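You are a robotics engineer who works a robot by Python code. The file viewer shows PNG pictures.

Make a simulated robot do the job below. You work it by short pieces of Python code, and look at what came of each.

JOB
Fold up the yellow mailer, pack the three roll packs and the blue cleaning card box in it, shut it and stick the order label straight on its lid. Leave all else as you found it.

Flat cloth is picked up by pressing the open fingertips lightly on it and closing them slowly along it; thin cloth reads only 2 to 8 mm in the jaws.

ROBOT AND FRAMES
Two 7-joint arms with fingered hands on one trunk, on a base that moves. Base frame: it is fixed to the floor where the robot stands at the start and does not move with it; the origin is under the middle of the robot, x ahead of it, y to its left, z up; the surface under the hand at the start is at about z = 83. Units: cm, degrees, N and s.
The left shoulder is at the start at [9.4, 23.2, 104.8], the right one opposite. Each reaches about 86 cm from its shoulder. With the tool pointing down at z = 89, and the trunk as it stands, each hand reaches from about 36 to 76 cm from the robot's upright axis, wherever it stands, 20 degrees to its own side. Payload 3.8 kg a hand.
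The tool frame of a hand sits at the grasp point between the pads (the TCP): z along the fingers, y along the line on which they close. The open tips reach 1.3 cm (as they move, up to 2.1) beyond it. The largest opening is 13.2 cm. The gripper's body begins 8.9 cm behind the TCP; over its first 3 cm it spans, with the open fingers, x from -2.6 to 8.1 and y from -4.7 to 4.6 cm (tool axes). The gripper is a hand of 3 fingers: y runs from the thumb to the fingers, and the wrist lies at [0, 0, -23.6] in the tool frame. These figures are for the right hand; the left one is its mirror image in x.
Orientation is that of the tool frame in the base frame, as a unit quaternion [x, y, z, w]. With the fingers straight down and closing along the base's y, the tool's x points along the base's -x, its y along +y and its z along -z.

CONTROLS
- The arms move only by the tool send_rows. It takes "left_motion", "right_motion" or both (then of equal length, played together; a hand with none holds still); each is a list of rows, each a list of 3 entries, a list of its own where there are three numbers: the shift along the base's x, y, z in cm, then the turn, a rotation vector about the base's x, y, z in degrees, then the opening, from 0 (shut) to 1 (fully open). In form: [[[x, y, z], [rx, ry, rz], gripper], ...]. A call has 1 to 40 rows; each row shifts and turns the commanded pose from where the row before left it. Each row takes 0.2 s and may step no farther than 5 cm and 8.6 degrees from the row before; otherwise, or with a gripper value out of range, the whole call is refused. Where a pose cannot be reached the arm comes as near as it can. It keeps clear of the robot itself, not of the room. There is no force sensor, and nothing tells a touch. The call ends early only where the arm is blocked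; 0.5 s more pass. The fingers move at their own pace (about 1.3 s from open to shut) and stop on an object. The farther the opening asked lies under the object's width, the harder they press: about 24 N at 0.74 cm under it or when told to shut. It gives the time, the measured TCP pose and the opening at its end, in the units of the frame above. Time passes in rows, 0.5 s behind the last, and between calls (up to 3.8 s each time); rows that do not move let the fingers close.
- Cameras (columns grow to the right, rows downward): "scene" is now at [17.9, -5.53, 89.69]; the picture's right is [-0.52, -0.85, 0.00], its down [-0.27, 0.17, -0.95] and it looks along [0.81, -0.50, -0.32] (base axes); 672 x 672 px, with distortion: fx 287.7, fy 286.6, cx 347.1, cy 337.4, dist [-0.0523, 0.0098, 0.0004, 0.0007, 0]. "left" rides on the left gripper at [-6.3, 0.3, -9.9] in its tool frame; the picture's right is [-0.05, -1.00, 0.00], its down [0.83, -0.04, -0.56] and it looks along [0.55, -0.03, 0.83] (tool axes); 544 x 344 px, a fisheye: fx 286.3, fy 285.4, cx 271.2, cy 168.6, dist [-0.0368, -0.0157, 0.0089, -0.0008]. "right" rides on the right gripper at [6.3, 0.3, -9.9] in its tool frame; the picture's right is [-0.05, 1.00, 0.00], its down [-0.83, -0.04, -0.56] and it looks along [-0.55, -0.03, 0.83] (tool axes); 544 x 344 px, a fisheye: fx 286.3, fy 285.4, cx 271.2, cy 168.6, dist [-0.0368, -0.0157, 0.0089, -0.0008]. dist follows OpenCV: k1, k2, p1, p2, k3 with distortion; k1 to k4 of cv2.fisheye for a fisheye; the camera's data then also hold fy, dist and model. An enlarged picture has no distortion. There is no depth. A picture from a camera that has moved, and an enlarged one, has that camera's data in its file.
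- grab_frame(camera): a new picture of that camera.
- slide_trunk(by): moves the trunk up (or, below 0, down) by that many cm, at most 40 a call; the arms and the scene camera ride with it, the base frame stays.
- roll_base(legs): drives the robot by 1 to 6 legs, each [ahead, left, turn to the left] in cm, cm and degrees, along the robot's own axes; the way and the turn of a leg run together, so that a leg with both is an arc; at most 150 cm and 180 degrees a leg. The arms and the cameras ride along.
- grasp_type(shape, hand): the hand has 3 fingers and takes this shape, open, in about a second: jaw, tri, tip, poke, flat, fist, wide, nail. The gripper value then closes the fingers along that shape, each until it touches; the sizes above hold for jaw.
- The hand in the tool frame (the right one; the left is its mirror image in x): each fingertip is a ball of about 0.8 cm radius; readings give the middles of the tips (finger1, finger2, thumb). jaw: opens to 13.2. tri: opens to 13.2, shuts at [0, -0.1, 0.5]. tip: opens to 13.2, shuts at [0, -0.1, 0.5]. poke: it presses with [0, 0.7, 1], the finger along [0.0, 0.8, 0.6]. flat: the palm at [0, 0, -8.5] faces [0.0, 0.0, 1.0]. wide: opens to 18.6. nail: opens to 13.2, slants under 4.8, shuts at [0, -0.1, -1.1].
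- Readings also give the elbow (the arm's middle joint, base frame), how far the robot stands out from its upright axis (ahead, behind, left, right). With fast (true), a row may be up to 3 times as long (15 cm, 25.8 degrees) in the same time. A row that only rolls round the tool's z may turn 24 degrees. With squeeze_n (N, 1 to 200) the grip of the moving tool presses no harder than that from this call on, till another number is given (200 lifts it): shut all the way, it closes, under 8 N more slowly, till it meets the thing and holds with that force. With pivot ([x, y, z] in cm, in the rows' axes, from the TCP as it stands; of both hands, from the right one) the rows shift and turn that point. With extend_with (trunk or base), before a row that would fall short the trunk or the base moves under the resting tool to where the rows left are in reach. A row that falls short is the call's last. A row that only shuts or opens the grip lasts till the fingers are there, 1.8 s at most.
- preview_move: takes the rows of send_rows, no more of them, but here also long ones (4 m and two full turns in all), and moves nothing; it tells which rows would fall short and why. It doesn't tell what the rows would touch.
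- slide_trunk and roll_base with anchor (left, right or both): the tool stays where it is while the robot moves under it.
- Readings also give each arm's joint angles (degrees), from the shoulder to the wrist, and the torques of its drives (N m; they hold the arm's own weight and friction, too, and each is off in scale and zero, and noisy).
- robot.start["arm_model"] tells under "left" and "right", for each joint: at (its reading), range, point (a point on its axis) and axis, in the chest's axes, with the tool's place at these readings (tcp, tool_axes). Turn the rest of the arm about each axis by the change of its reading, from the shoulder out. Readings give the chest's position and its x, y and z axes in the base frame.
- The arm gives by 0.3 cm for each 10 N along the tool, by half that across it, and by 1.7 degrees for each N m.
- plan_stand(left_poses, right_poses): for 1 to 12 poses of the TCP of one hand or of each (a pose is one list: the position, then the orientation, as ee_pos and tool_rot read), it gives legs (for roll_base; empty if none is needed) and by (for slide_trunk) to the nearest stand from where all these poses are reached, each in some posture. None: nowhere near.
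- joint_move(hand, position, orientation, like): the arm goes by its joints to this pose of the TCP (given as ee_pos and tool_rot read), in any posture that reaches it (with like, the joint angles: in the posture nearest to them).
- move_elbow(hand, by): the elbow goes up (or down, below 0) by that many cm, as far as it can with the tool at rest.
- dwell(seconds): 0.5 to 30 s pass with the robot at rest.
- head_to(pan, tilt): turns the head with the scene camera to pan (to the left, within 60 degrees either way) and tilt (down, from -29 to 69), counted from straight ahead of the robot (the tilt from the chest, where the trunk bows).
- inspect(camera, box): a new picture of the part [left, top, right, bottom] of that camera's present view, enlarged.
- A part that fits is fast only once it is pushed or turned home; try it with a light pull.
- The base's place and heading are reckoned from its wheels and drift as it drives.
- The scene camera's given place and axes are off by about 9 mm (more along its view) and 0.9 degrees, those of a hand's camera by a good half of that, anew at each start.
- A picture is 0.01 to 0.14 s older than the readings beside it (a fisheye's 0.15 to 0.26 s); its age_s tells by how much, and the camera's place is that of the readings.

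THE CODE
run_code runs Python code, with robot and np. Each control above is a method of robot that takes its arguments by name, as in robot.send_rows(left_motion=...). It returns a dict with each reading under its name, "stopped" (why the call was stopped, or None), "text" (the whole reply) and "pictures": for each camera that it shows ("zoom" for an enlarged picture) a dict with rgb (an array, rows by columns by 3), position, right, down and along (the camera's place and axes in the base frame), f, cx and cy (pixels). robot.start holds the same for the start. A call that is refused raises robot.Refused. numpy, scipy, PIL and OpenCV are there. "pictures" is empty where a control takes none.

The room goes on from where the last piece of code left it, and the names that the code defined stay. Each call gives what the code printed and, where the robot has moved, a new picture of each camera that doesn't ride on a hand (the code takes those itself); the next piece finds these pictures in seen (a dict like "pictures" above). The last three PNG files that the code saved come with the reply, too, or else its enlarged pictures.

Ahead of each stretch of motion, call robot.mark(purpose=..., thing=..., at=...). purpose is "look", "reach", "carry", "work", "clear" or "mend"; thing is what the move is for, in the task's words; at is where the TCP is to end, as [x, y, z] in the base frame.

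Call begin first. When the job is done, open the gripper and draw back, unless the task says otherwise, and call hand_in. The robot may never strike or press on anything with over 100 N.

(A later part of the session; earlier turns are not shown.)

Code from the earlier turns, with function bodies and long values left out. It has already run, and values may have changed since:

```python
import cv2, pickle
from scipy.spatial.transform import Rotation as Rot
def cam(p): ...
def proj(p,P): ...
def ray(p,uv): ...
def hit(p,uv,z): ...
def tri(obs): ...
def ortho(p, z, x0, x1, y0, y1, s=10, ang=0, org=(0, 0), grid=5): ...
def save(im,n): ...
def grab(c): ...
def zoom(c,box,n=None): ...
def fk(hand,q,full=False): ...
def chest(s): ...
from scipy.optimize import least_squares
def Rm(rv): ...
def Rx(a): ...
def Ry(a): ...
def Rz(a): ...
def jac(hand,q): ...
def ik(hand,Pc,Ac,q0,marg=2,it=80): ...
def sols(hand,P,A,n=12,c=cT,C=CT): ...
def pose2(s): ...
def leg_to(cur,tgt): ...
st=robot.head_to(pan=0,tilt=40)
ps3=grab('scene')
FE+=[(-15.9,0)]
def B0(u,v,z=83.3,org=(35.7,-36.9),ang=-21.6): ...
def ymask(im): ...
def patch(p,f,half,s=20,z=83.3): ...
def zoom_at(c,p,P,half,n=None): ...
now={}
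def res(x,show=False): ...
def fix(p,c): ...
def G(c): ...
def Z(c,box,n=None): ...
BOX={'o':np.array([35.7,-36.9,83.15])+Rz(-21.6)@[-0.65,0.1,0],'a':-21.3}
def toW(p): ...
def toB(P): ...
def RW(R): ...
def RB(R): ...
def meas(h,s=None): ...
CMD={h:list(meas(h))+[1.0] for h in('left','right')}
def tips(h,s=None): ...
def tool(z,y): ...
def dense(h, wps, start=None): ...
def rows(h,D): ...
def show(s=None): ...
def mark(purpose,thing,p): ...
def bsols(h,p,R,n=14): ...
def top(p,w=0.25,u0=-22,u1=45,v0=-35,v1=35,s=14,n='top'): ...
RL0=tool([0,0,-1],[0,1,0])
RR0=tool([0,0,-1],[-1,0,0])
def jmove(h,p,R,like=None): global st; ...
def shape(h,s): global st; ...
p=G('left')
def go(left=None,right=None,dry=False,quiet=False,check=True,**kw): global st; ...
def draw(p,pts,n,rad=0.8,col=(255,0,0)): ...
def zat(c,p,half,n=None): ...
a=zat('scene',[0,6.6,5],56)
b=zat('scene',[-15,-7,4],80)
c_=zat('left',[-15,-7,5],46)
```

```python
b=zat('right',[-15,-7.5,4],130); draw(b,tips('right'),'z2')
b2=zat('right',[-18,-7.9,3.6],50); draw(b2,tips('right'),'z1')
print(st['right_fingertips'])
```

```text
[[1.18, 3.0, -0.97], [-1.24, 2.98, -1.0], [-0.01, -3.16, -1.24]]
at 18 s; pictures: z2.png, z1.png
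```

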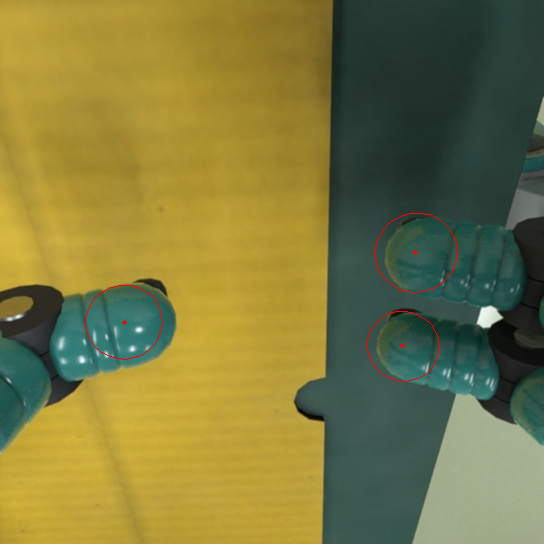

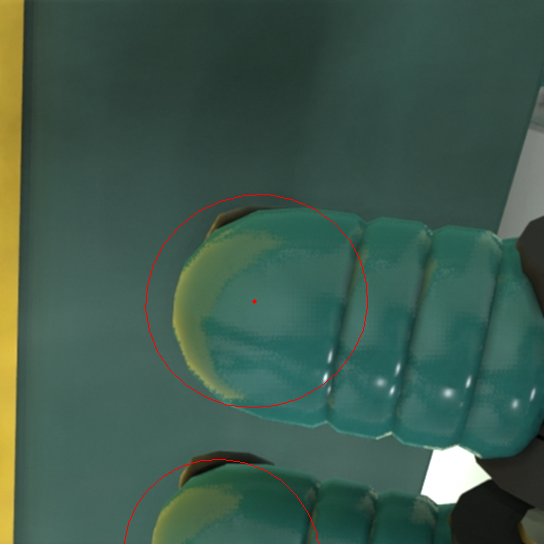

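```python
def hitB(p,uv,ax,val):
    o,D=ray(p,uv); o=toB(o); D=D@Rz(BOX['a']); t=(val-o[ax])/D[:,ax]; return o+D*t[:,None]
b=zat('scene',[-15,-7,4],80)
print('right finger joints',hitB(b,[[277,615],[362,622]],1,-4.65),'thumb dip',hitB(b,[[210,78]],1,-5.85),'thumb nail',hitB(b,[[268,236]],1,-6.77))
print(toB(tips('right')))
print('left joints',hitB(a,[[70,264],[196,422],[320,515],[282,503]],0,-1.22-0.85),hitB(a,[[558,237],[447,369]],0,-0.9),hitB(a,[[420,480],[446,452]],0,-0.4),hitB(a,[[320,515],[282,503]],0,-1.22-0.4))
print(toB(tips('left')))
Z('scene',[410,430,510,530],'z1')
```

```text
right finger joints [[-20.09  -4.65   5.18]
 [-21.3   -4.65   8.09]] thumb dip [[-9.45 -5.85  4.54]] thumb nail [[-12.17  -6.77   2.93]]
[[-17.97  -7.95   3.94]
 [-17.94  -5.53   3.96]
 [-11.8   -6.77   4.22]]
left joints [[-2.07 10.34  7.6 ]
 [-2.07  8.84  4.57]
 [-2.07  6.96  2.6 ]
 [-2.07  7.61  2.85]] [[-0.9   2.55  7.6 ]
 [-0.9   4.61  4.99]] [[-0.4   5.41  2.19]
 [-0.4   4.86  2.85]] [[-1.62  7.08  2.25]
 [-1.62  7.74  2.51]]
[[ 1.28  7.05  2.77]
 [-1.22  7.03  2.81]
 [ 0.03  5.57  3.1 ]]
at 18 s; pictures: z1.png
```

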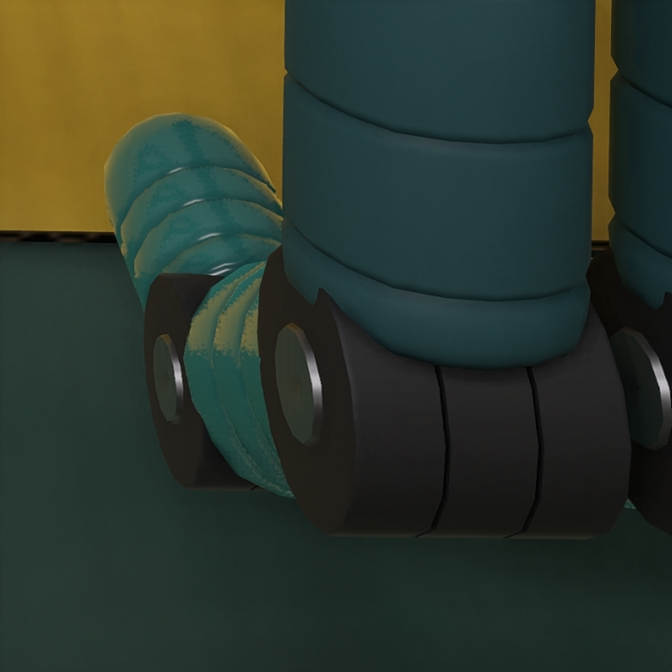

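```python
def at(p,R,cp): return np.array(p,float)-R@np.array(cp,float)
CPN=[0,3.0,-0.98]
RR1=Ry(-6)@RR0
print(RR1@[0,0,1], RR1@[0,-6,0])
go(left=[([0,7,2.3],RL0,0,-2),([0,7,1.6],RL0,0,-3)],right=[(at([-17.6,-7,1.6],RR1,CPN),RR1,0.33,-2),(at([-17.6,-7,0.85],RR1,CPN),RR1,0.33,-3)])
print(st['left_fingertips'],st['right_fingertips'])
b=zat('right',[-17,-7.5,0.5],70); draw(b,tips('right'),'z2')
a=zat('scene',[0,7,1.5],56); draw(a,tips('left'),'z1')
```

```text
[ 0.1   0.   -0.99] [5.97 0.   0.63]
left tcp [0.02 7.47 1.66] err [0.02 0.47 0.06] rot err [ 0.09  0.13 -0.08] w 0.0 
  tips [[1.13, 7.56, 1.23], [-1.15, 7.56, 1.21], [0.01, 7.19, 1.61]] 
  q [88.9, 39.2, -88.1, 89.7, -92.0, 72.7, -21.9] elbow [-13.34  32.66  34.35] 
  tau [17.25, 3.7, 6.27, 1.56, -0.28, -0.04, -0.05]
right tcp [-14.31  -7.05   0.1 ] err [ 0.21 -0.05 -0.09] rot err [-0.23  0.18  0.37] w 4.2 
  tips [[-17.38, -8.24, 0.77], [-17.38, -5.82, 0.79], [-11.29, -7.01, 1.65]] 
  q [81.5, 42.3, -87.9, 124.7, 66.3, -79.0, -77.1] elbow [-13.69 -35.69  31.03] 
  tau [11.78, 3.67, 5.26, 1.28, -0.21, 0.06, -0.12]
[[-1.11, 0.1, 0.43], [1.17, 0.09, 0.45], [0.01, -0.28, 0.05]] [[1.18, 3.0, -0.97], [-1.24, 2.98, -1.0], [-0.01, -3.16, -1.24]]
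at 20 s; pictures: scene, z2.png, z1.png
```

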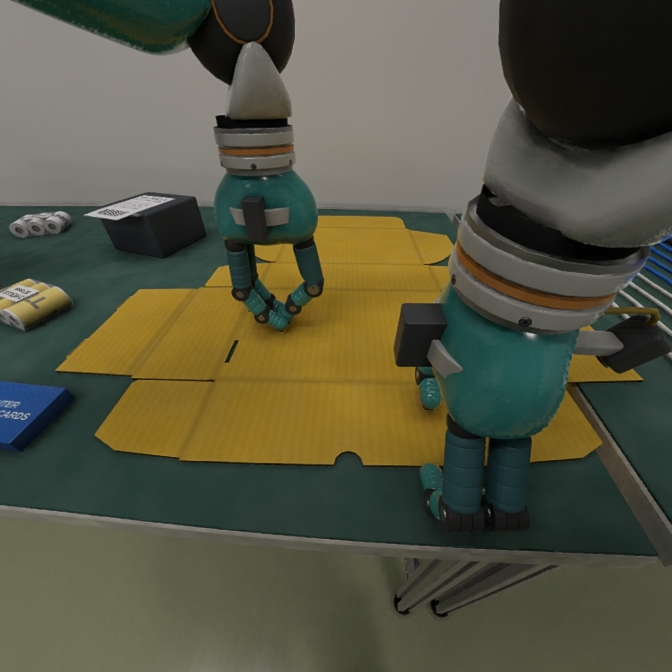

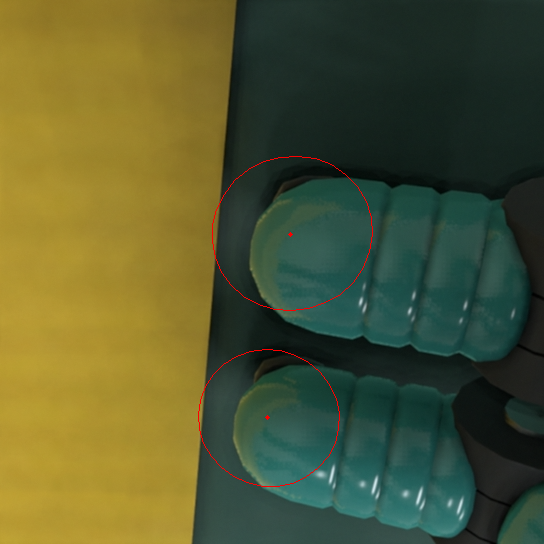

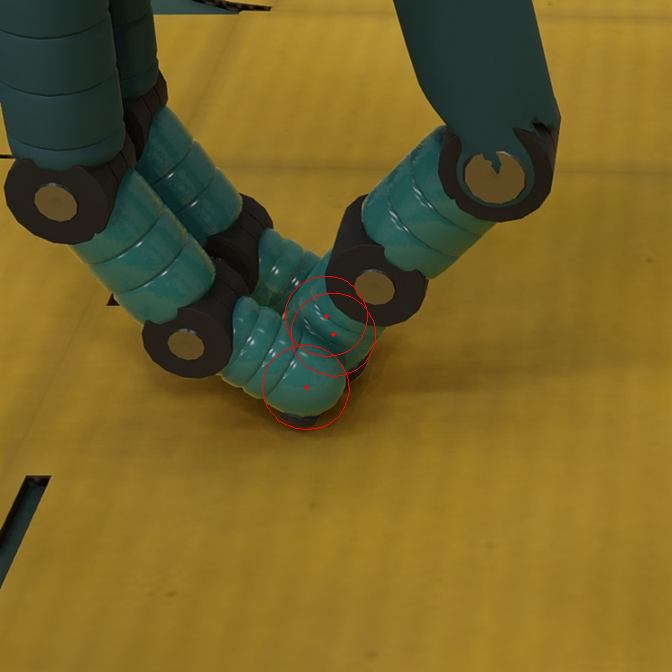

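```python
CMD['left'][0]=CMD['left'][0]+RW(np.eye(3))@[-0.01,0.4,0.04]
CMD['right'][0]=CMD['right'][0]+RW(np.eye(3))@[0.16,-0.22,0.23]
r_=robot.grab_frame(camera='scene'); print(r_.keys())
print(r_['text'])
```

```text
dict_keys(['stopped', 'text', 'taken', 'pictures'])
taken
at 20 s; pictures: none, as the robot has not moved
```

```python
HC={}
for h in('left','right'):
    p=robot.start['pictures'][h]; P,R=meas(h,robot.start); o,Rc=cam(p)
    HC[h]=(R.T@(o-P),Rc@R); print(HC[h])
def rest(h):
    p=grab(h); o,Rc=cam(p); R=Rc.T@HC[h][1]; R=Rot.from_matrix(R).as_matrix(); return o-R@HC[h][0],R
def srest(hs=('left','right')):
    for h in hs:
        P,R=rest(h); er=np.degrees(Rot.from_matrix(R@CMD[h][1].T).as_rotvec())
        print(h,'rest',toB(P),'err',RB(np.eye(3))@(P-CMD[h][0]),'rot',RB(np.eye(3))@er,'tips',np.round(toB(P+np.array(st[h+'_fingertips'])@R.T),2).tolist())
srest()
```

```text
(array([-6.35,  0.39, -9.56]), array([[-0.05, -1.  ,  0.  ],
       [ 0.83, -0.04, -0.56],
       [ 0.56, -0.03,  0.83]]))
(array([ 6.4 ,  0.31, -9.91]), array([[-0.05,  1.  , -0.  ],
       [-0.83, -0.04, -0.55],
       [-0.55, -0.03,  0.83]]))
left rest [0.22 7.32 1.78] err [ 0.23 -0.08  0.14] rot [ 0.06 -0.1  -0.05] tips [[1.33, 7.42, 1.35], [-0.95, 7.41, 1.33], [0.21, 7.04, 1.73]]
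right rest [-14.45  -6.96   0.22] err [-0.1   0.26 -0.2 ] rot [-0.16  0.14  0.38] tips [[-17.53, -8.16, 0.88], [-17.52, -5.74, 0.9], [-11.43, -6.93, 1.77]]
at 20 s; pictures: none, as the robot has not moved
```

```python
def cmdB(h): return toB(CMD[h][0]),RB(CMD[h][1])
mark('work','the front wall of the yellow mailer',[-14.5,-7,0.1])
go(left=[([0,7.4,1.2],RL0,0,-2)],right=[(cmdB('right')[0]+[0,0,-0.35],None,0.33,-2)])
print(st['left_fingertips'],st['right_fingertips']); srest()
b=zat('right',[-17,-7.5,0.5],70); draw(b,tips('right'),'z2')
```

```text
left tcp [0.06 7.39 1.34] err [ 0.06 -0.01  0.14] rot err [ 0.11  0.02 -0.08] w 0.0 
  tips [[1.27, 7.36, 1.07], [-1.13, 7.39, 1.05], [0.05, 7.12, 1.29]] 
  q [89.7, 39.2, -89.4, 89.8, -91.6, 71.7, -21.7] elbow [-13.17  32.55  34.57] 
  tau [14.89, 2.83, 4.99, 1.21, -0.3, -0.31, -0.11]
right tcp [-14.26  -7.03   0.15] err [0.1  0.19 0.08] rot err [-0.14  0.12  0.37] w 4.2 
  tips [[-17.33, -8.23, 0.81], [-17.33, -5.81, 0.84], [-11.24, -6.99, 1.71]] 
  q [81.5, 42.3, -87.9, 124.6, 66.1, -79.0, -77.1] elbow [-13.45 -35.79  30.82] 
  tau [11.75, 3.47, 4.96, 1.34, -0.08, 0.06, -0.21]
[[-1.21, -0.03, 0.27], [1.19, -0.01, 0.29], [0.01, -0.28, 0.05]] [[1.18, 3.0, -0.97], [-1.24, 2.98, -1.0], [-0.01, -3.16, -1.24]]
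left rest [0.15 7.35 1.42] err [ 0.15 -0.05  0.22] rot [ 0.12 -0.08  0.06] tips [[1.36, 7.32, 1.15], [-1.04, 7.34, 1.13], [0.14, 7.07, 1.37]]
right rest [-14.32  -6.95   0.01] err [ 0.03  0.27 -0.06] rot [-0.07  0.07  0.37] tips [[-17.4, -8.15, 0.66], [-17.4, -5.73, 0.69], [-11.31, -6.92, 1.57]]
at 20 s; pictures: scene, z2.png
```

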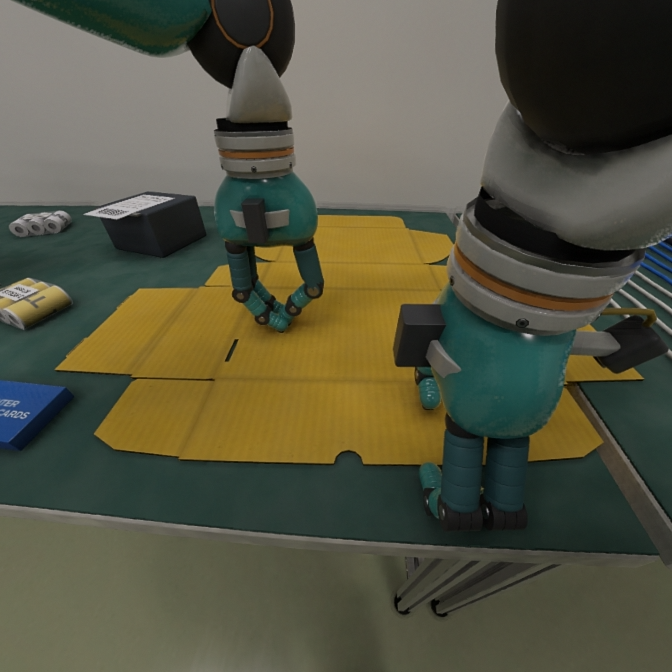

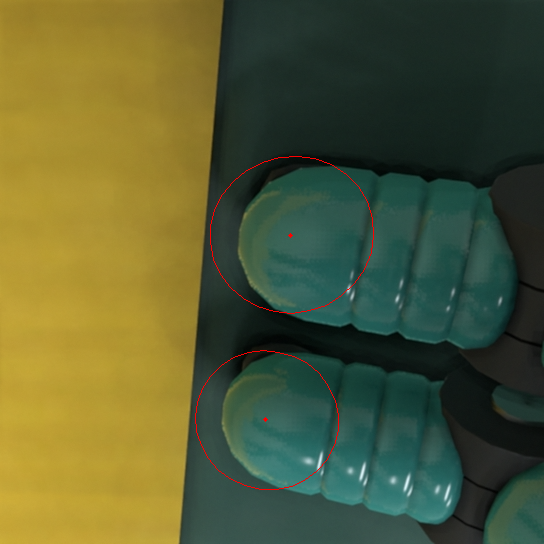

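```python
go(left=[([0,7.4,1.0],RL0,0,-1)],right=[(cmdB('right')[0]+[1.4,0,0],None,0.33,-4)])
print(st['left_fingertips'],st['right_fingertips']); srest()
b=zat('right',[-16.5,-7.5,0.5],70); draw(b,tips('right'),'z2')
Z('scene',[340,400,480,540],'z1')
```

```text
left tcp [0.08 7.39 1.31] err [ 0.08 -0.01  0.31] rot err [ 0.11  0.02 -0.08] w 0.0 
  tips [[1.29, 7.36, 1.04], [-1.11, 7.39, 1.02], [0.07, 7.11, 1.26]] 
  q [89.6, 39.2, -89.4, 89.7, -91.7, 71.6, -21.8] elbow [-12.98  32.34  34.42] 
  tau [14.65, 2.88, 4.43, 1.98, 0.06, -0.1, 0.02]
right tcp [-13.41  -7.13   0.04] err [-0.46  0.09 -0.03] rot err [-0.33  0.66  0.46] w 4.48 
  tips [[-16.71, -8.33, 0.95], [-16.73, -5.95, 0.89], [-10.38, -7.09, 1.57]] 
  q [81.8, 42.6, -87.5, 122.6, 67.4, -78.2, -79.5] elbow [-13.41 -35.96  31.01] 
  tau [12.52, 5.93, 5.85, -1.11, -1.55, -0.29, -0.14]
[[-1.21, -0.03, 0.27], [1.19, -0.01, 0.29], [0.01, -0.28, 0.05]] [[1.18, 3.21, -1.21], [-1.2, 3.22, -1.16], [-0.01, -3.16, -1.24]]
left rest [0.18 7.35 1.4 ] err [ 0.18 -0.05  0.4 ] rot [ 0.08 -0.18  0.07] tips [[1.39, 7.32, 1.13], [-1.01, 7.34, 1.11], [0.17, 7.07, 1.35]]
right rest [-13.36  -6.96  -0.05] err [-0.41  0.26 -0.12] rot [-0.07  0.51  0.43] tips [[-16.66, -8.16, 0.85], [-16.69, -5.78, 0.79], [-10.34, -6.92, 1.48]]
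at 22 s; pictures: scene, z2.png, z1.png
```

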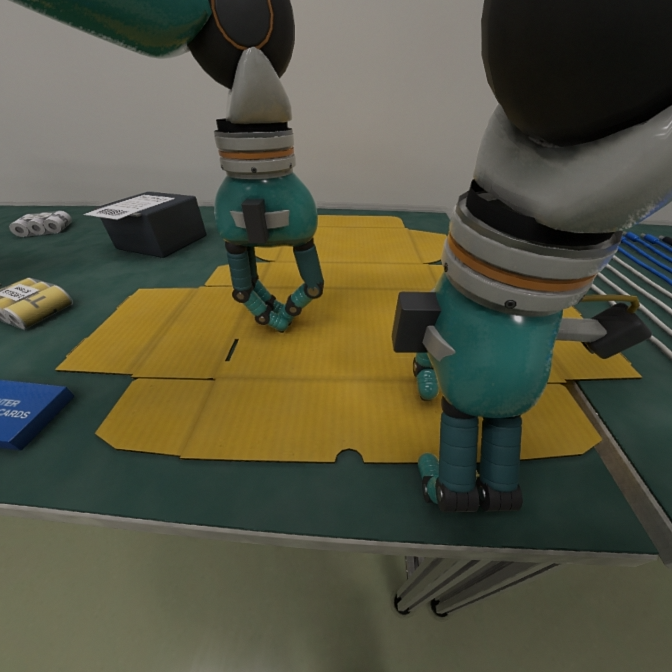

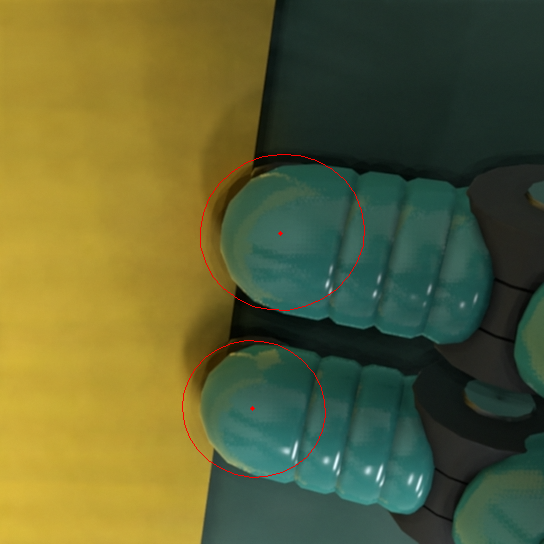

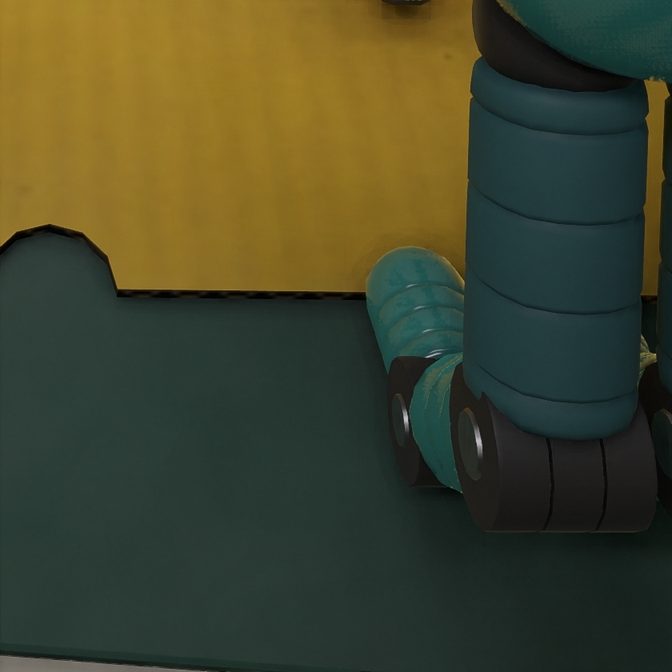

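```python
p0=cmdB('right')[0]
go(right=[(p0+[0.05,0,0.6],None,0.33,-2),(p0+[0.3,0,1.8],None,0.33,-2)])
print(st['left_fingertips'],st['right_fingertips']); srest()
b=zat('right',[-16.5,-7.5,2],70); draw(b,tips('right'),'z2')
Z('scene',[340,400,480,540],'z1')
```

```text
left tcp [0.28 7.3  1.21] err [ 0.28 -0.1   0.21] rot err [ 0.02 -0.11  0.04] w 0.0 
  tips [[1.49, 7.27, 0.94], [-0.91, 7.29, 0.92], [0.27, 7.02, 1.16]] 
  q [89.6, 39.2, -89.3, 89.8, -91.7, 71.6, -21.6] elbow [-12.98  32.34  34.42] 
  tau [14.37, 2.67, 3.9, 1.97, 0.17, -0.05, -0.02]
right tcp [-12.7   -7.07   1.53] err [-0.04  0.15 -0.34] rot err [-0.2   0.02  0.37] w 4.11 
  tips [[-15.7, -8.2, 2.28], [-15.7, -5.85, 2.31], [-9.68, -7.03, 3.09]] 
  q [83.4, 43.5, -86.1, 122.9, 69.6, -79.1, -80.2] elbow [-13.22 -36.11  32.27] 
  tau [12.01, 3.79, 5.59, 0.95, -0.12, 0.0, -0.16]
[[-1.21, -0.03, 0.27], [1.19, -0.01, 0.29], [0.01, -0.28, 0.05]] [[1.12, 2.92, -1.06], [-1.23, 2.9, -1.09], [-0.01, -3.16, -1.24]]
left rest [0.19 7.44 1.32] err [0.19 0.04 0.32] rot [ 0.03 -0.2   0.09] tips [[1.4, 7.41, 1.05], [-1.0, 7.43, 1.02], [0.18, 7.16, 1.27]]
right rest [-12.67  -6.91   1.72] err [-0.02  0.31 -0.15] rot [-0.07  0.11  0.43] tips [[-15.67, -8.05, 2.47], [-15.68, -5.7, 2.5], [-9.65, -6.87, 3.27]]
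at 23 s; pictures: scene, z2.png, z1.png
```

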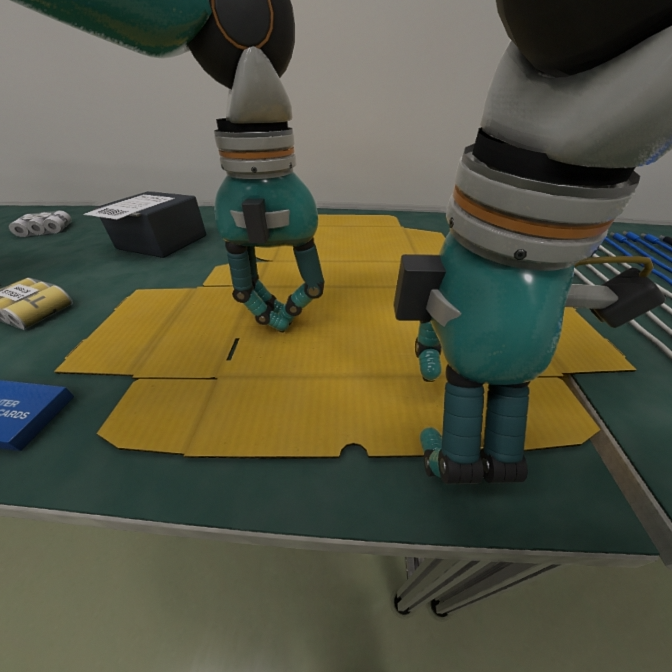

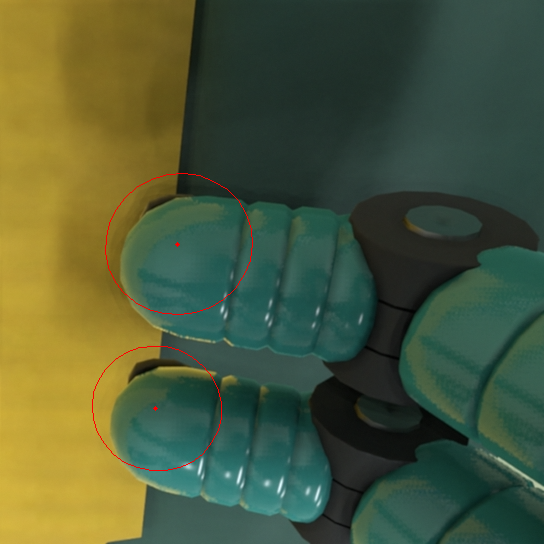

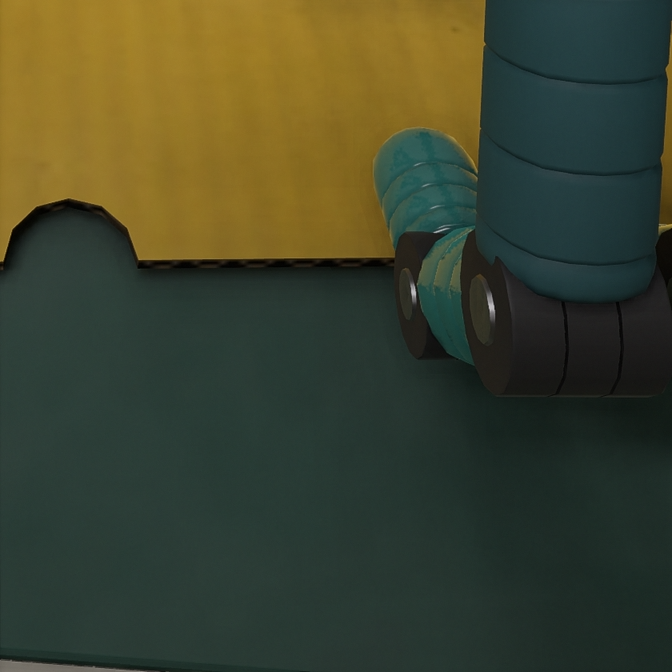

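```python
def mosaic(ps,w,u0,u1,v0,v1,s,grid=5):
    out=None
    for p in ps:
        im=ortho(p,BOX['o'][2]+w,u0,u1,v0,v1,s,ang=BOX['a'],org=BOX['o'][:2],grid=0)
        m=cv2.erode((im.sum(2)>0).astype(np.uint8),np.ones((9,9)))>0
        if out is None: out=im.copy()
        out[m]=im[m]
    ov=out.copy()
    for x_ in range(int(np.ceil(u0)),int(u1)+1):
        r=int(round((u1-x_)*s)); cv2.line(ov,(0,r),(out.shape[1] if x_%grid==0 else 8,r),(255,0,255),1)
    for y_ in range(int(np.ceil(v0)),int(v1)+1):
        c=int(round((v1-y_)*s)); cv2.line(ov,(c,0),(c,out.shape[0] if y_%grid==0 else 8),(255,0,255),1)
    out=cv2.addWeighted(ov,0.3,out,0.7,0)
    for x_ in range(int(np.ceil(u0/grid))*grid,int(u1)+1,grid): cv2.putText(out,str(x_),(2,int((u1-x_)*s)-2),0,0.4,(255,255,255),1)
    for y_ in range(int(np.ceil(v0/grid))*grid,int(v1)+1,grid): cv2.putText(out,str(y_),(int((v1-y_)*s)+2,12),0,0.4,(255,255,255),1)
    return out
S_=[fix(ps3,'scene')]+[fix(now['scene',i],'scene') for i in range(len(FE))]
save(mosaic(S_,0.25,-18,18,-32,32,20),'a')
save(mosaic(S_,0.25,14,43,-22,22,20),'b')
top(G('scene'),u1=20)
```

```text
at 23 s; pictures: a.png, b.png, top.png
```

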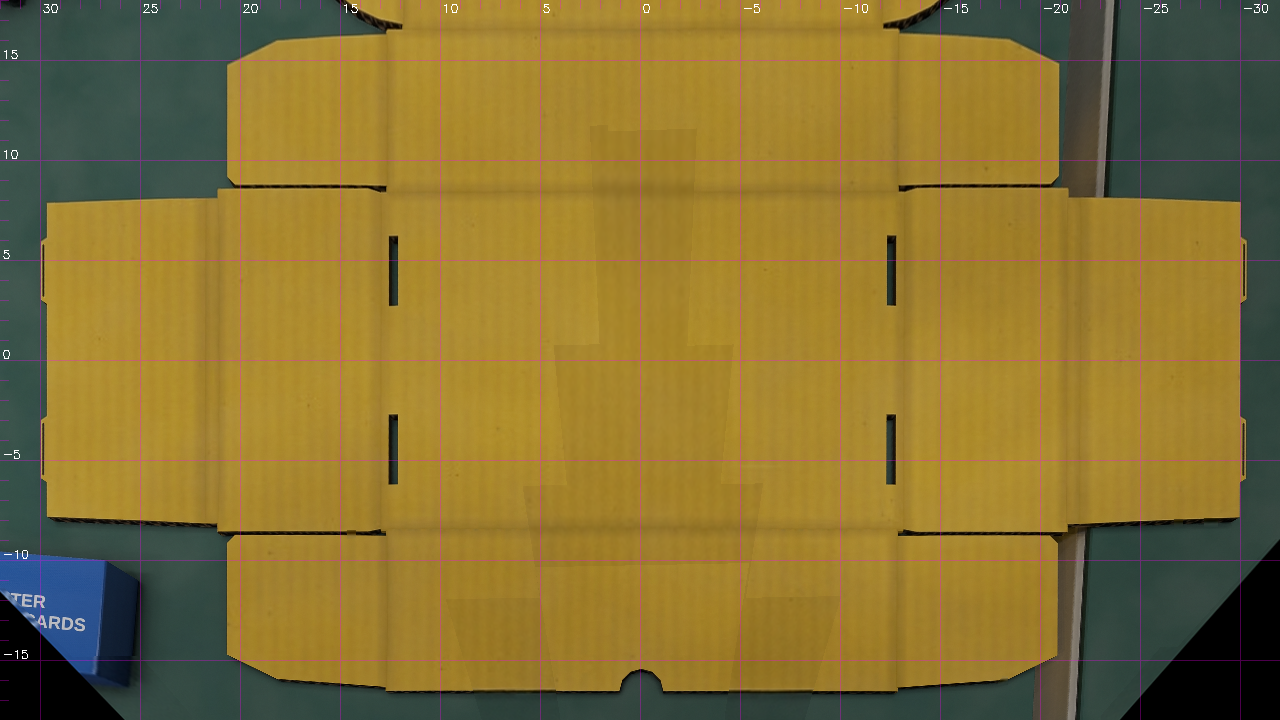

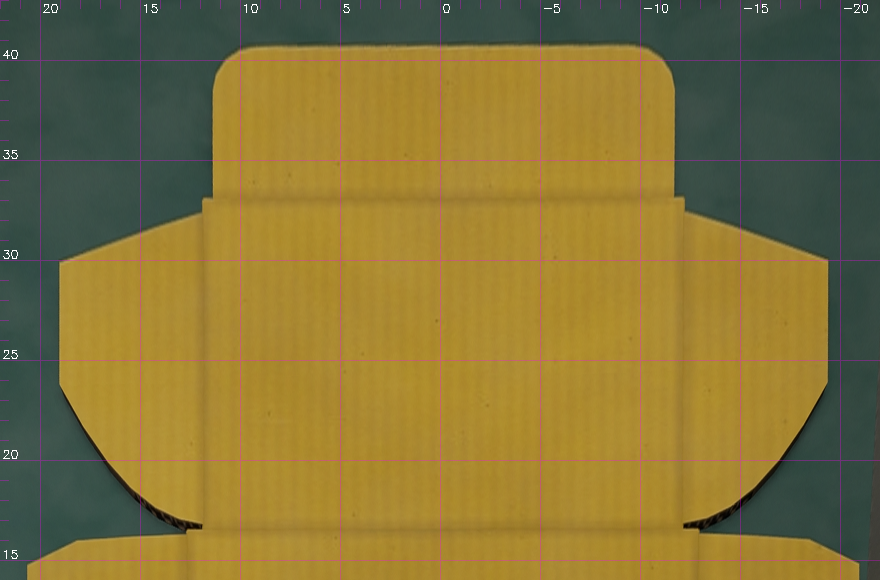

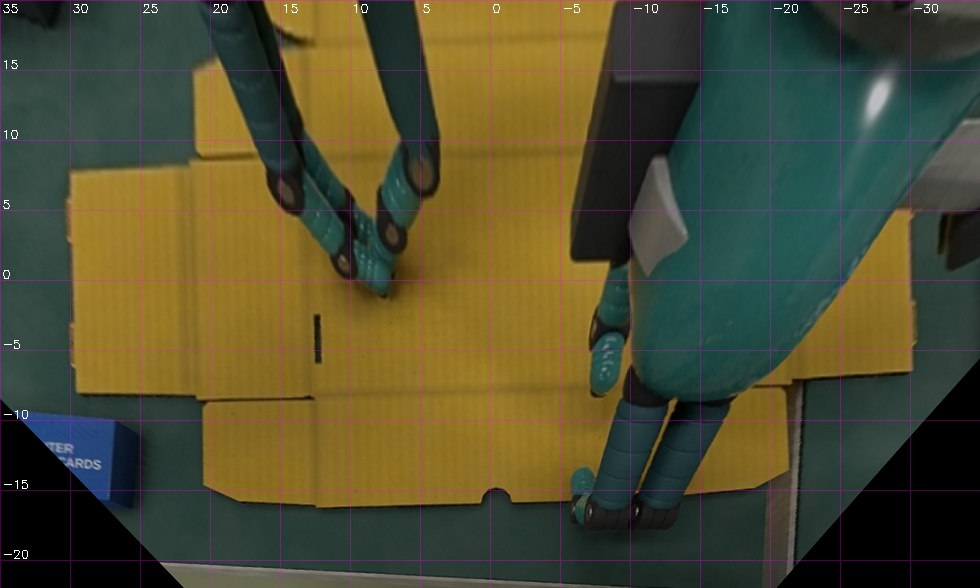

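```python
TH=0.27
def hinge(p,ax,ang):
    R=Rm(np.array(ax,float)*ang); T=np.eye(4); T[:3,:3]=R; T[:3,3]=np.array(p)-R@np.array(p); return T
ANGS={k:0. for k in 'F B L T FL FR BL BR DL DR SL SR PL PR IL IR'.split()}
def panels(A=None):
    A={**ANGS,**(A or {})}; hw=TH/2; out={}
    T0=np.eye(4); TF=hinge([-8.42,0,hw],[0,1,0],A['F']); TB=hinge([8.42,0,hw],[0,-1,0],A['B'])
    TL=TB@hinge([16.5,0,hw],[0,-1,0],A['L']); TT=TL@hinge([33.05,0,hw],[0,-1,0],A['T'])
    out['base']=(T0,[(-8.42,-13),(8.42,-13),(8.42,13),(-8.42,13)])
    out['F']=(TF,[(-8.42,12.8),(-16.5,12.8),(-16.5,1.1),(-15.75,0.8),(-15.45,0),(-15.75,-0.8),(-16.5,-1.1),(-16.5,-12.8),(-8.42,-12.8)])
    out['B']=(TB,[(8.42,12.8),(16.5,12.8),(16.5,-12.8),(8.42,-12.8)])
    out['L']=(TL,[(16.5,12.05),(33.05,12.05),(33.05,-12.05),(16.5,-12.05)])
    out['T']=(TT,[(33.05,11.55),(38.6,11.55),(40.1,10.95),(40.7,9.5),(40.7,-9.5),(40.1,-10.95),(38.6,-11.55),(33.05,-11.55)])
    for s,n in((1,'L'),(-1,'R')):
        ear=[(8.72,12.8),(8.72,20.45),(9.1,20.8),(14.75,20.8),(15.95,18.3),(16.35,12.8)]
        out['F'+n]=(TF@hinge([0,12.8*s,hw],[s,0,0],A['F'+n]),[(-u,v*s) for u,v in ear])
        out['B'+n]=(TB@hinge([0,12.8*s,hw],[s,0,0],A['B'+n]),[(u,v*s) for u,v in ear])
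        out['D'+n]=(TL@hinge([0,12.05*s,hw],[s,0,0],A['D'+n]),[(u,v*s) for u,v in[(16.85,12.05),(17.2,13.4),(18.2,15.0),(20.1,16.75),(23.8,19.2),(29.9,19.2),(32.4,12.05)]])
        TS=hinge([0,13*s,hw],[s,0,0],A['S'+n]); TP=TS@hinge([0,21.25*s,hw],[s,0,0],A['P'+n]); TI=TP@hinge([0,21.95*s,hw],[s,0,0],A['I'+n])
        out['S'+n]=(TS,[(-8.57,13*s),(-8.57,21.25*s),(8.57,21.25*s),(8.57,13*s)])
        out['P'+n]=(TP,[(-8.15,21.25*s),(-8.15,21.95*s),(8.15,21.95*s),(8.15,21.25*s)])
        out['I'+n]=(TI,[(u,v*s) for u,v in[(-8.15,21.95),(-7.85,29.85),(-6.1,29.85),(-5.9,30.15),(-3,30.15),(-2.8,29.85),(2.8,29.85),(3,30.15),(5.9,30.15),(6.1,29.85),(7.85,29.85),(8.15,21.95)]])
        for e in(1,-1): out['slot%s%d'%(n,e)]=(T0,[(2.7*e,12.2*s),(6.2*e,12.2*s),(6.2*e,12.68*s),(2.7*e,12.68*s)])
    return out
def ppt(name,u,v,w=TH,A=None):
    return (panels(A)[name][0]@[u,v,w,1])[:3]
def overlay(p,n=None,A=None,scale=1,w=TH,only=None):
    im=cv2.resize(p['rgb'],None,fx=scale,fy=scale,interpolation=cv2.INTER_CUBIC)
    for k,(T,poly) in panels(A).items():
        if only and k not in only: continue
        q=np.array([[u,v,w,1] for u,v in poly+[poly[0]]]); q=np.concatenate([np.linspace(q[i],q[i+1],6) for i in range(len(q)-1)])
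        uv=proj(p,toW((q@T.T)[:,:3])); ok=uv[:,0]>-5000
        if ok.all(): cv2.polylines(im,[np.int32(np.round(((uv+0.5)*scale-0.5)*8))],False,(255,0,0),1,cv2.LINE_AA,3)
    if n: save(im,n)
    return im
def fitpts(items,free=(),pose=True,apply=True):
    # items: (picture, (col,row), panel, u, v[, w]); fits box pose and the free angles
    o0,a0=BOX['o'].copy(),BOX['a']; free=list(free)
    def f(x):
        A=dict(zip(free,x[3:])); Pn=panels(A); r=[]
        for it in items:
            p,uv,k,u,v=it[:5]; w=it[5] if len(it)>5 else TH
            q=(Pn[k][0]@[u,v,w,1])[:3]; P=o0+Rz(a0)@[x[0],x[1],0]+Rz(a0+x[2])@q
            o,D=ray(p,uv); d=P-o; r+=list(d-D[0]*(d@D[0]))
        return np.r_[r,x[:3]*(0.01 if pose else 100),(x[3:]-[ANGS[k] for k in free])*1e-4]
    s=least_squares(f,np.r_[0,0,0,[ANGS[k] for k in free]],loss='soft_l1',f_scale=0.2)
    print('d pose',s.x[:3],dict(zip(free,np.round(s.x[3:],1))),'res',np.linalg.norm(s.fun[:3*len(items)].reshape(-1,3),axis=1))
    if apply:
        BOX['o']=o0+Rz(a0)@[s.x[0],s.x[1],0]; BOX['a']=a0+s.x[2]; ANGS.update(zip(free,s.x[3:]))
BOX['o']=toW([0.45,-0.1,0]); BOX['a']+=1.6
overlay(G('scene'),'a',scale=2); print(BOX)
```

```text
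{'o': array([ 35.72, -36.58,  83.15]), 'a': -20.0}
at 23 s; pictures: a.png
```

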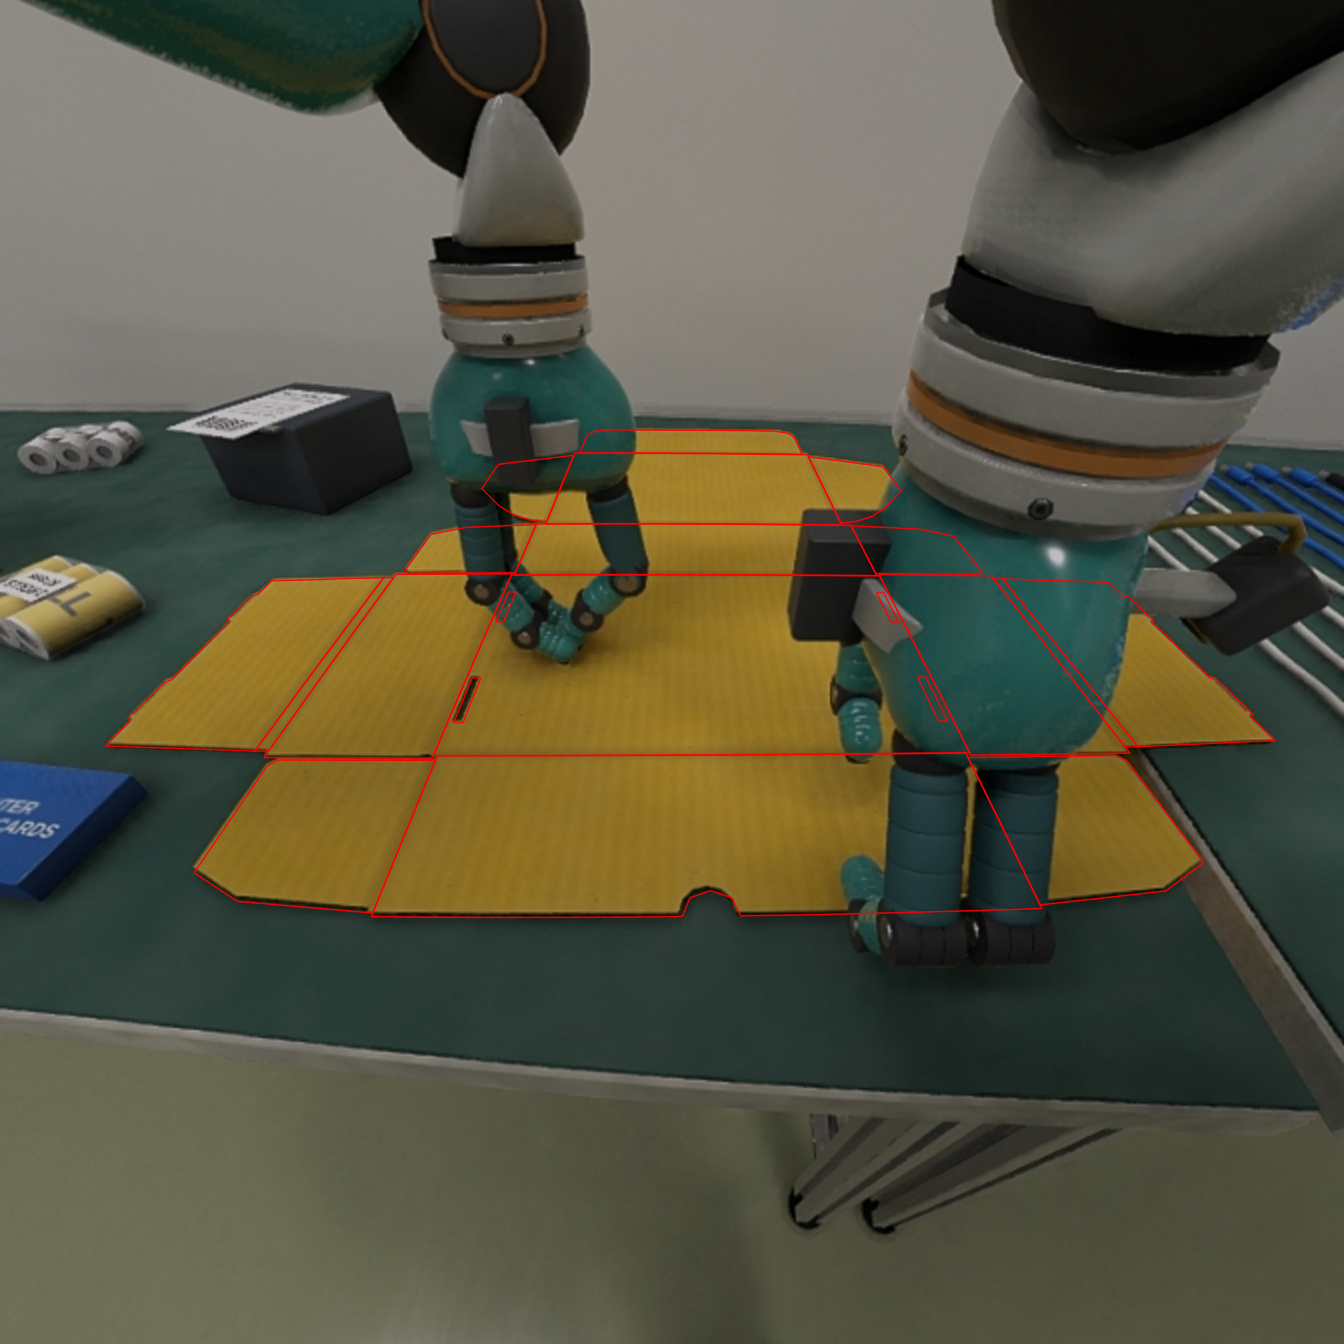

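```python
CPT=[0,-7.5,0.38]
def Rth(psi,tilt=3):
    # thumb's back faces direction psi (deg from +u, ccw); tilt raises the fingers
    d=np.array([np.cos(np.radians(psi)),np.sin(np.radians(psi)),0])
    R=tool([0,0,-1],-d); return R@Rx(tilt)
R=Rth(50); print(R@[0,15,0])
for psi in (40,50,60):
  for v in (-5,-8):
    R=Rth(psi)
    print(psi,v,end=' '); go(right=[(at([-17.9,v,3],R,CPT),R,1.0),(at([-17.9,v,0.8],R,CPT),R,1.0)],dry=True)
```

```text
[ -9.63 -11.47  -0.79]
40 -5 7 rows; every row is in reach
40 -8 7 rows; every row is in reach
50 -5 8 rows; every row is in reach
50 -8 8 rows; every row is in reach
60 -5 9 rows; every row is in reach
60 -8 9 rows; every row is in reach
at 23 s; pictures: scene
```

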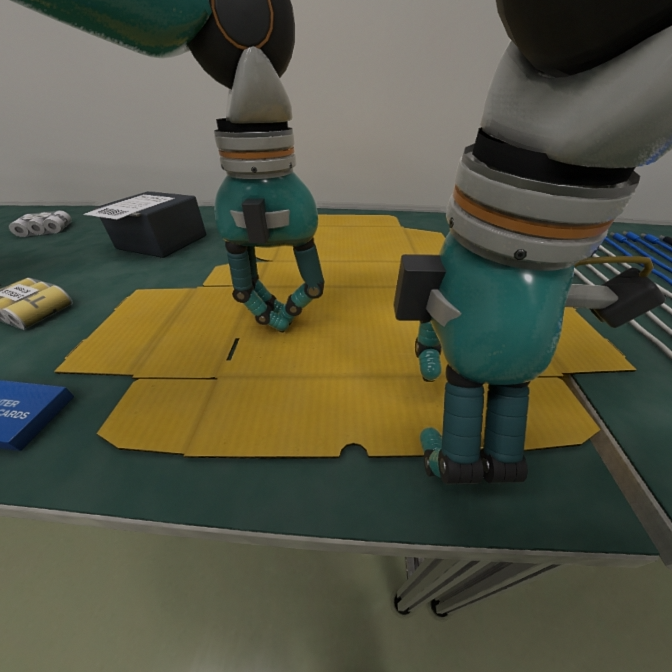

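```python
def Rth(psi,tilt=3):
    d=np.array([np.cos(np.radians(psi)),np.sin(np.radians(psi)),0])
    return tool([0,0,-1],-d)@Rx(-tilt)
RT=Rth(45,4)
mark('mend','the front wall of the yellow mailer',at([-17.9,-6,1.6],RT,CPT))
p0=cmdB('right')[0]
go(right=[(p0+[-1.5,-0.8,2.2],Rth(10,-3),0.45,-2),(at([-17.6,-6,3.2],RT,CPT),RT,1.0,-5),(at([-17.9,-6,1.6],RT,CPT),RT,1.0,-2)])
print(st['right_fingertips']); srest()
b=zat('right',toB(tips('right')[2])+[0,0,0.6],46); draw(b,tips('right'),'z2')
a=zat('scene',toB(tips('right')[2])+[0,0,1],56); draw(a,tips('right'),'z1')
```

```text
left tcp [0.03 7.41 1.21] err [ 0.27 -0.1   0.21] rot err [ 0.02 -0.11  0.04] w 0.0 
  tips [[1.24, 7.35, 0.94], [-1.16, 7.43, 0.92], [0.01, 7.13, 1.16]] 
  q [89.7, 39.2, -89.3, 89.8, -91.7, 71.6, -21.6] elbow [-12.52  32.8   34.42] 
  tau [14.0, 2.6, 4.17, 2.07, 0.03, -0.13, -0.02]
right tcp [-23.15 -11.2    2.33] err [ 0.02  0.07 -0.17] rot err [-0.08 -0.07  0.17] w 13.21 
  tips [[-27.49, -17.31, 2.25], [-29.25, -15.56, 2.37], [-17.89, -5.94, 1.42]] 
  q [84.5, 49.2, -90.7, 138.1, 74.8, -79.0, -118.1] elbow [-15.96 -38.29  33.58] 
  tau [10.71, 2.87, 4.57, 1.6, -0.04, 0.0, -0.15]
[[1.23, 7.37, 0.6], [-1.25, 7.38, 0.47], [0.02, -7.48, 0.39]]
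left rest [-0.05  7.53  1.32] err [0.19 0.02 0.32] rot [ 0.04 -0.21  0.09] tips [[1.16, 7.47, 1.05], [-1.24, 7.55, 1.02], [-0.07, 7.25, 1.27]]
right rest [-23.3  -10.97   2.36] err [-0.13  0.3  -0.15] rot [-0.03 -0.16  0.28] tips [[-27.63, -17.09, 2.26], [-29.4, -15.34, 2.39], [-18.06, -5.7, 1.46]]
at 25 s; pictures: scene, z2.png, z1.png
```

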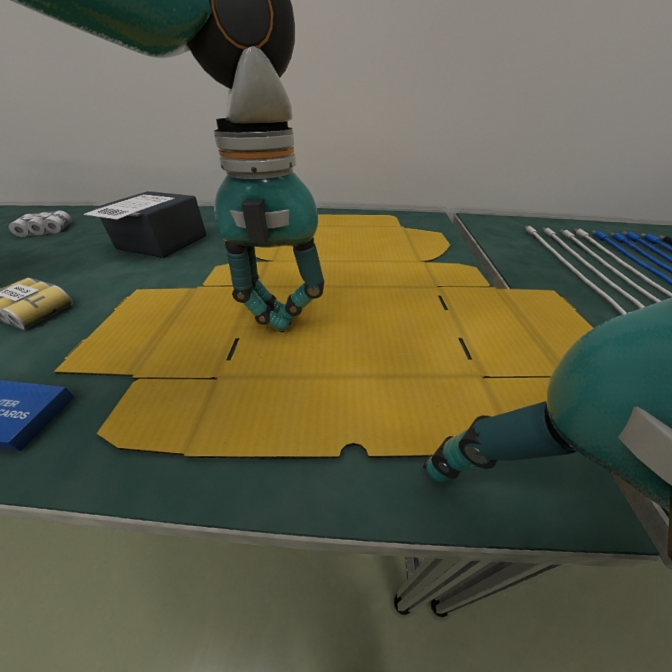

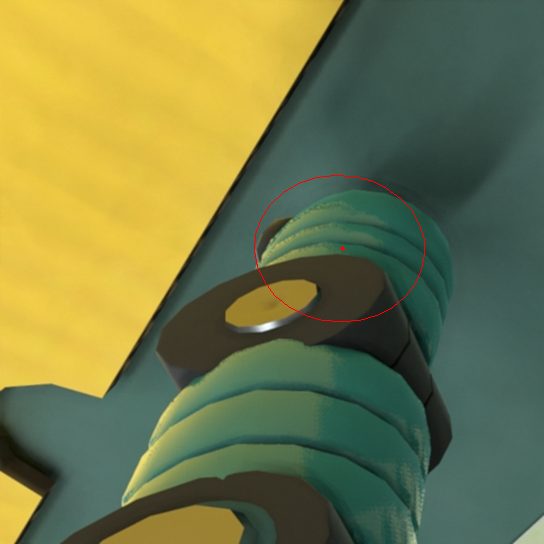

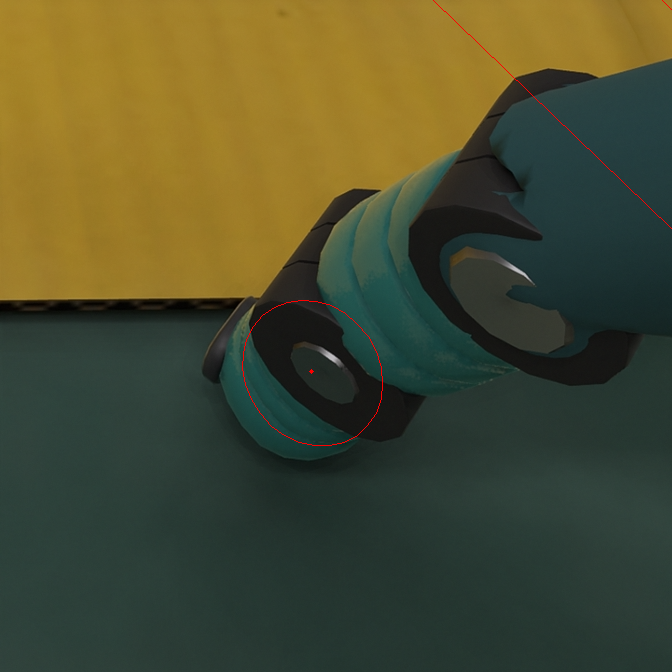

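```python
X_,e=tri([(a,(250,298)),(b,(280,219))]); print('nail corner',toB(X_),e)
X_,e=tri([(a,(300,385)),(b,(370,268))]); print('ball',toB(X_),e)
print('edge in right cam',hitB(b,[[345,0],[105,397]],2,0.27),'edge in scene',hitB(a,[[0,305],[240,298]],2,0.27))
P,R=meas('right'); 
for p_,uv,xx in((a,(324,372),-0.9),(b,(272,305),0.9)):
    o,D=ray(p_,uv); o=R.T@(o-P); D=R.T@D[0]; print('dip pin in tool',o+D*(xx-o[0])/D[0])
for p_,uv,xx in((a,(207,380),-0.45),(a,(250,298),0.45),(b,(280,219),0.45)):
    o,D=ray(p_,uv); o=R.T@(o-P); D=R.T@D[0]; print('nail in tool',o+D*(xx-o[0])/D[0])
```

```text
nail corner [-17.04  -5.55   1.15] [0.19, 0.19]
ball [-18.14  -5.8    1.38] [0.1, 0.1]
edge in right cam [[-16.54  -7.92   0.27]
 [-16.52  -0.99   0.27]] edge in scene [[-16.45  -2.49   0.27]
 [-16.39  -5.68   0.27]]
dip pin in tool [-0.9  -7.14 -1.35]
dip pin in tool [ 0.9  -6.5  -2.05]
nail in tool [-0.45 -8.5   1.26]
nail in tool [ 0.45 -8.54  0.55]
nail in tool [ 0.45 -7.96  0.33]
at 25 s; pictures: none, as the robot has not moved
```

```python
RT=Rth(45,18)
def arcF(th,pre,v=-6): 
    t=np.radians(th); return [-8.42-8.08*np.cos(t)-0.65+pre,v,0.8+8.08*np.sin(t)]
mark('work','the front wall of the yellow mailer',at(arcF(25,0.6),RT,CPT))
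pl=cmdB('left')[0]; pl[2]=0.65
W=[(at([-17.9,-6,0.8],RT,CPT),RT,1.0,-3),(at(arcF(0,0.75),RT,CPT),RT,1.0,-4),(None,None,1.0,-1)]
W+=[(at(arcF(t,p_),RT,CPT),RT,1.0,-1) for t,p_ in((2,.75),(5,.75),(9,.75),(14,.75),(19,.7),(25,.6))]
go(left=[(pl,None,0,-3)],right=W)
b=zat('right',toB(tips('right')[2]),70); draw(b,tips('right'),'z2')
a=zat('scene',toB(tips('right')[2]),80); draw(a,tips('right'),'z1')
```

```text
left tcp [0.07 7.37 1.16] err [ 0.31 -0.14  0.51] rot err [-0.15 -0.49 -0.08] w 0.0 
  tips [[1.28, 7.3, 0.9], [-1.12, 7.22, 0.83], [0.04, 7.21, 1.18]] 
  q [89.3, 39.1, -89.4, 89.6, -92.0, 71.2, -21.7] elbow [-12.7   32.97  34.41] 
  tau [11.07, 1.65, 2.18, 2.04, -0.01, -0.3, -0.02]
right tcp [-20.7  -10.88   6.73] err [ 0.05  0.08 -0.16] rot err [-0.01 -0.09  0.24] w 13.21 
  tips [[-24.9, -16.86, 8.43], [-26.63, -15.21, 8.44], [-15.76, -5.93, 4.05]] 
  q [91.7, 44.3, -87.2, 124.0, 97.4, -87.3, -129.0] elbow [-14.29 -34.67  36.6 ] 
  tau [12.21, 3.84, 5.2, 0.32, 0.21, -0.2, -0.11]
at 28 s; pictures: scene, z2.png, z1.png
```

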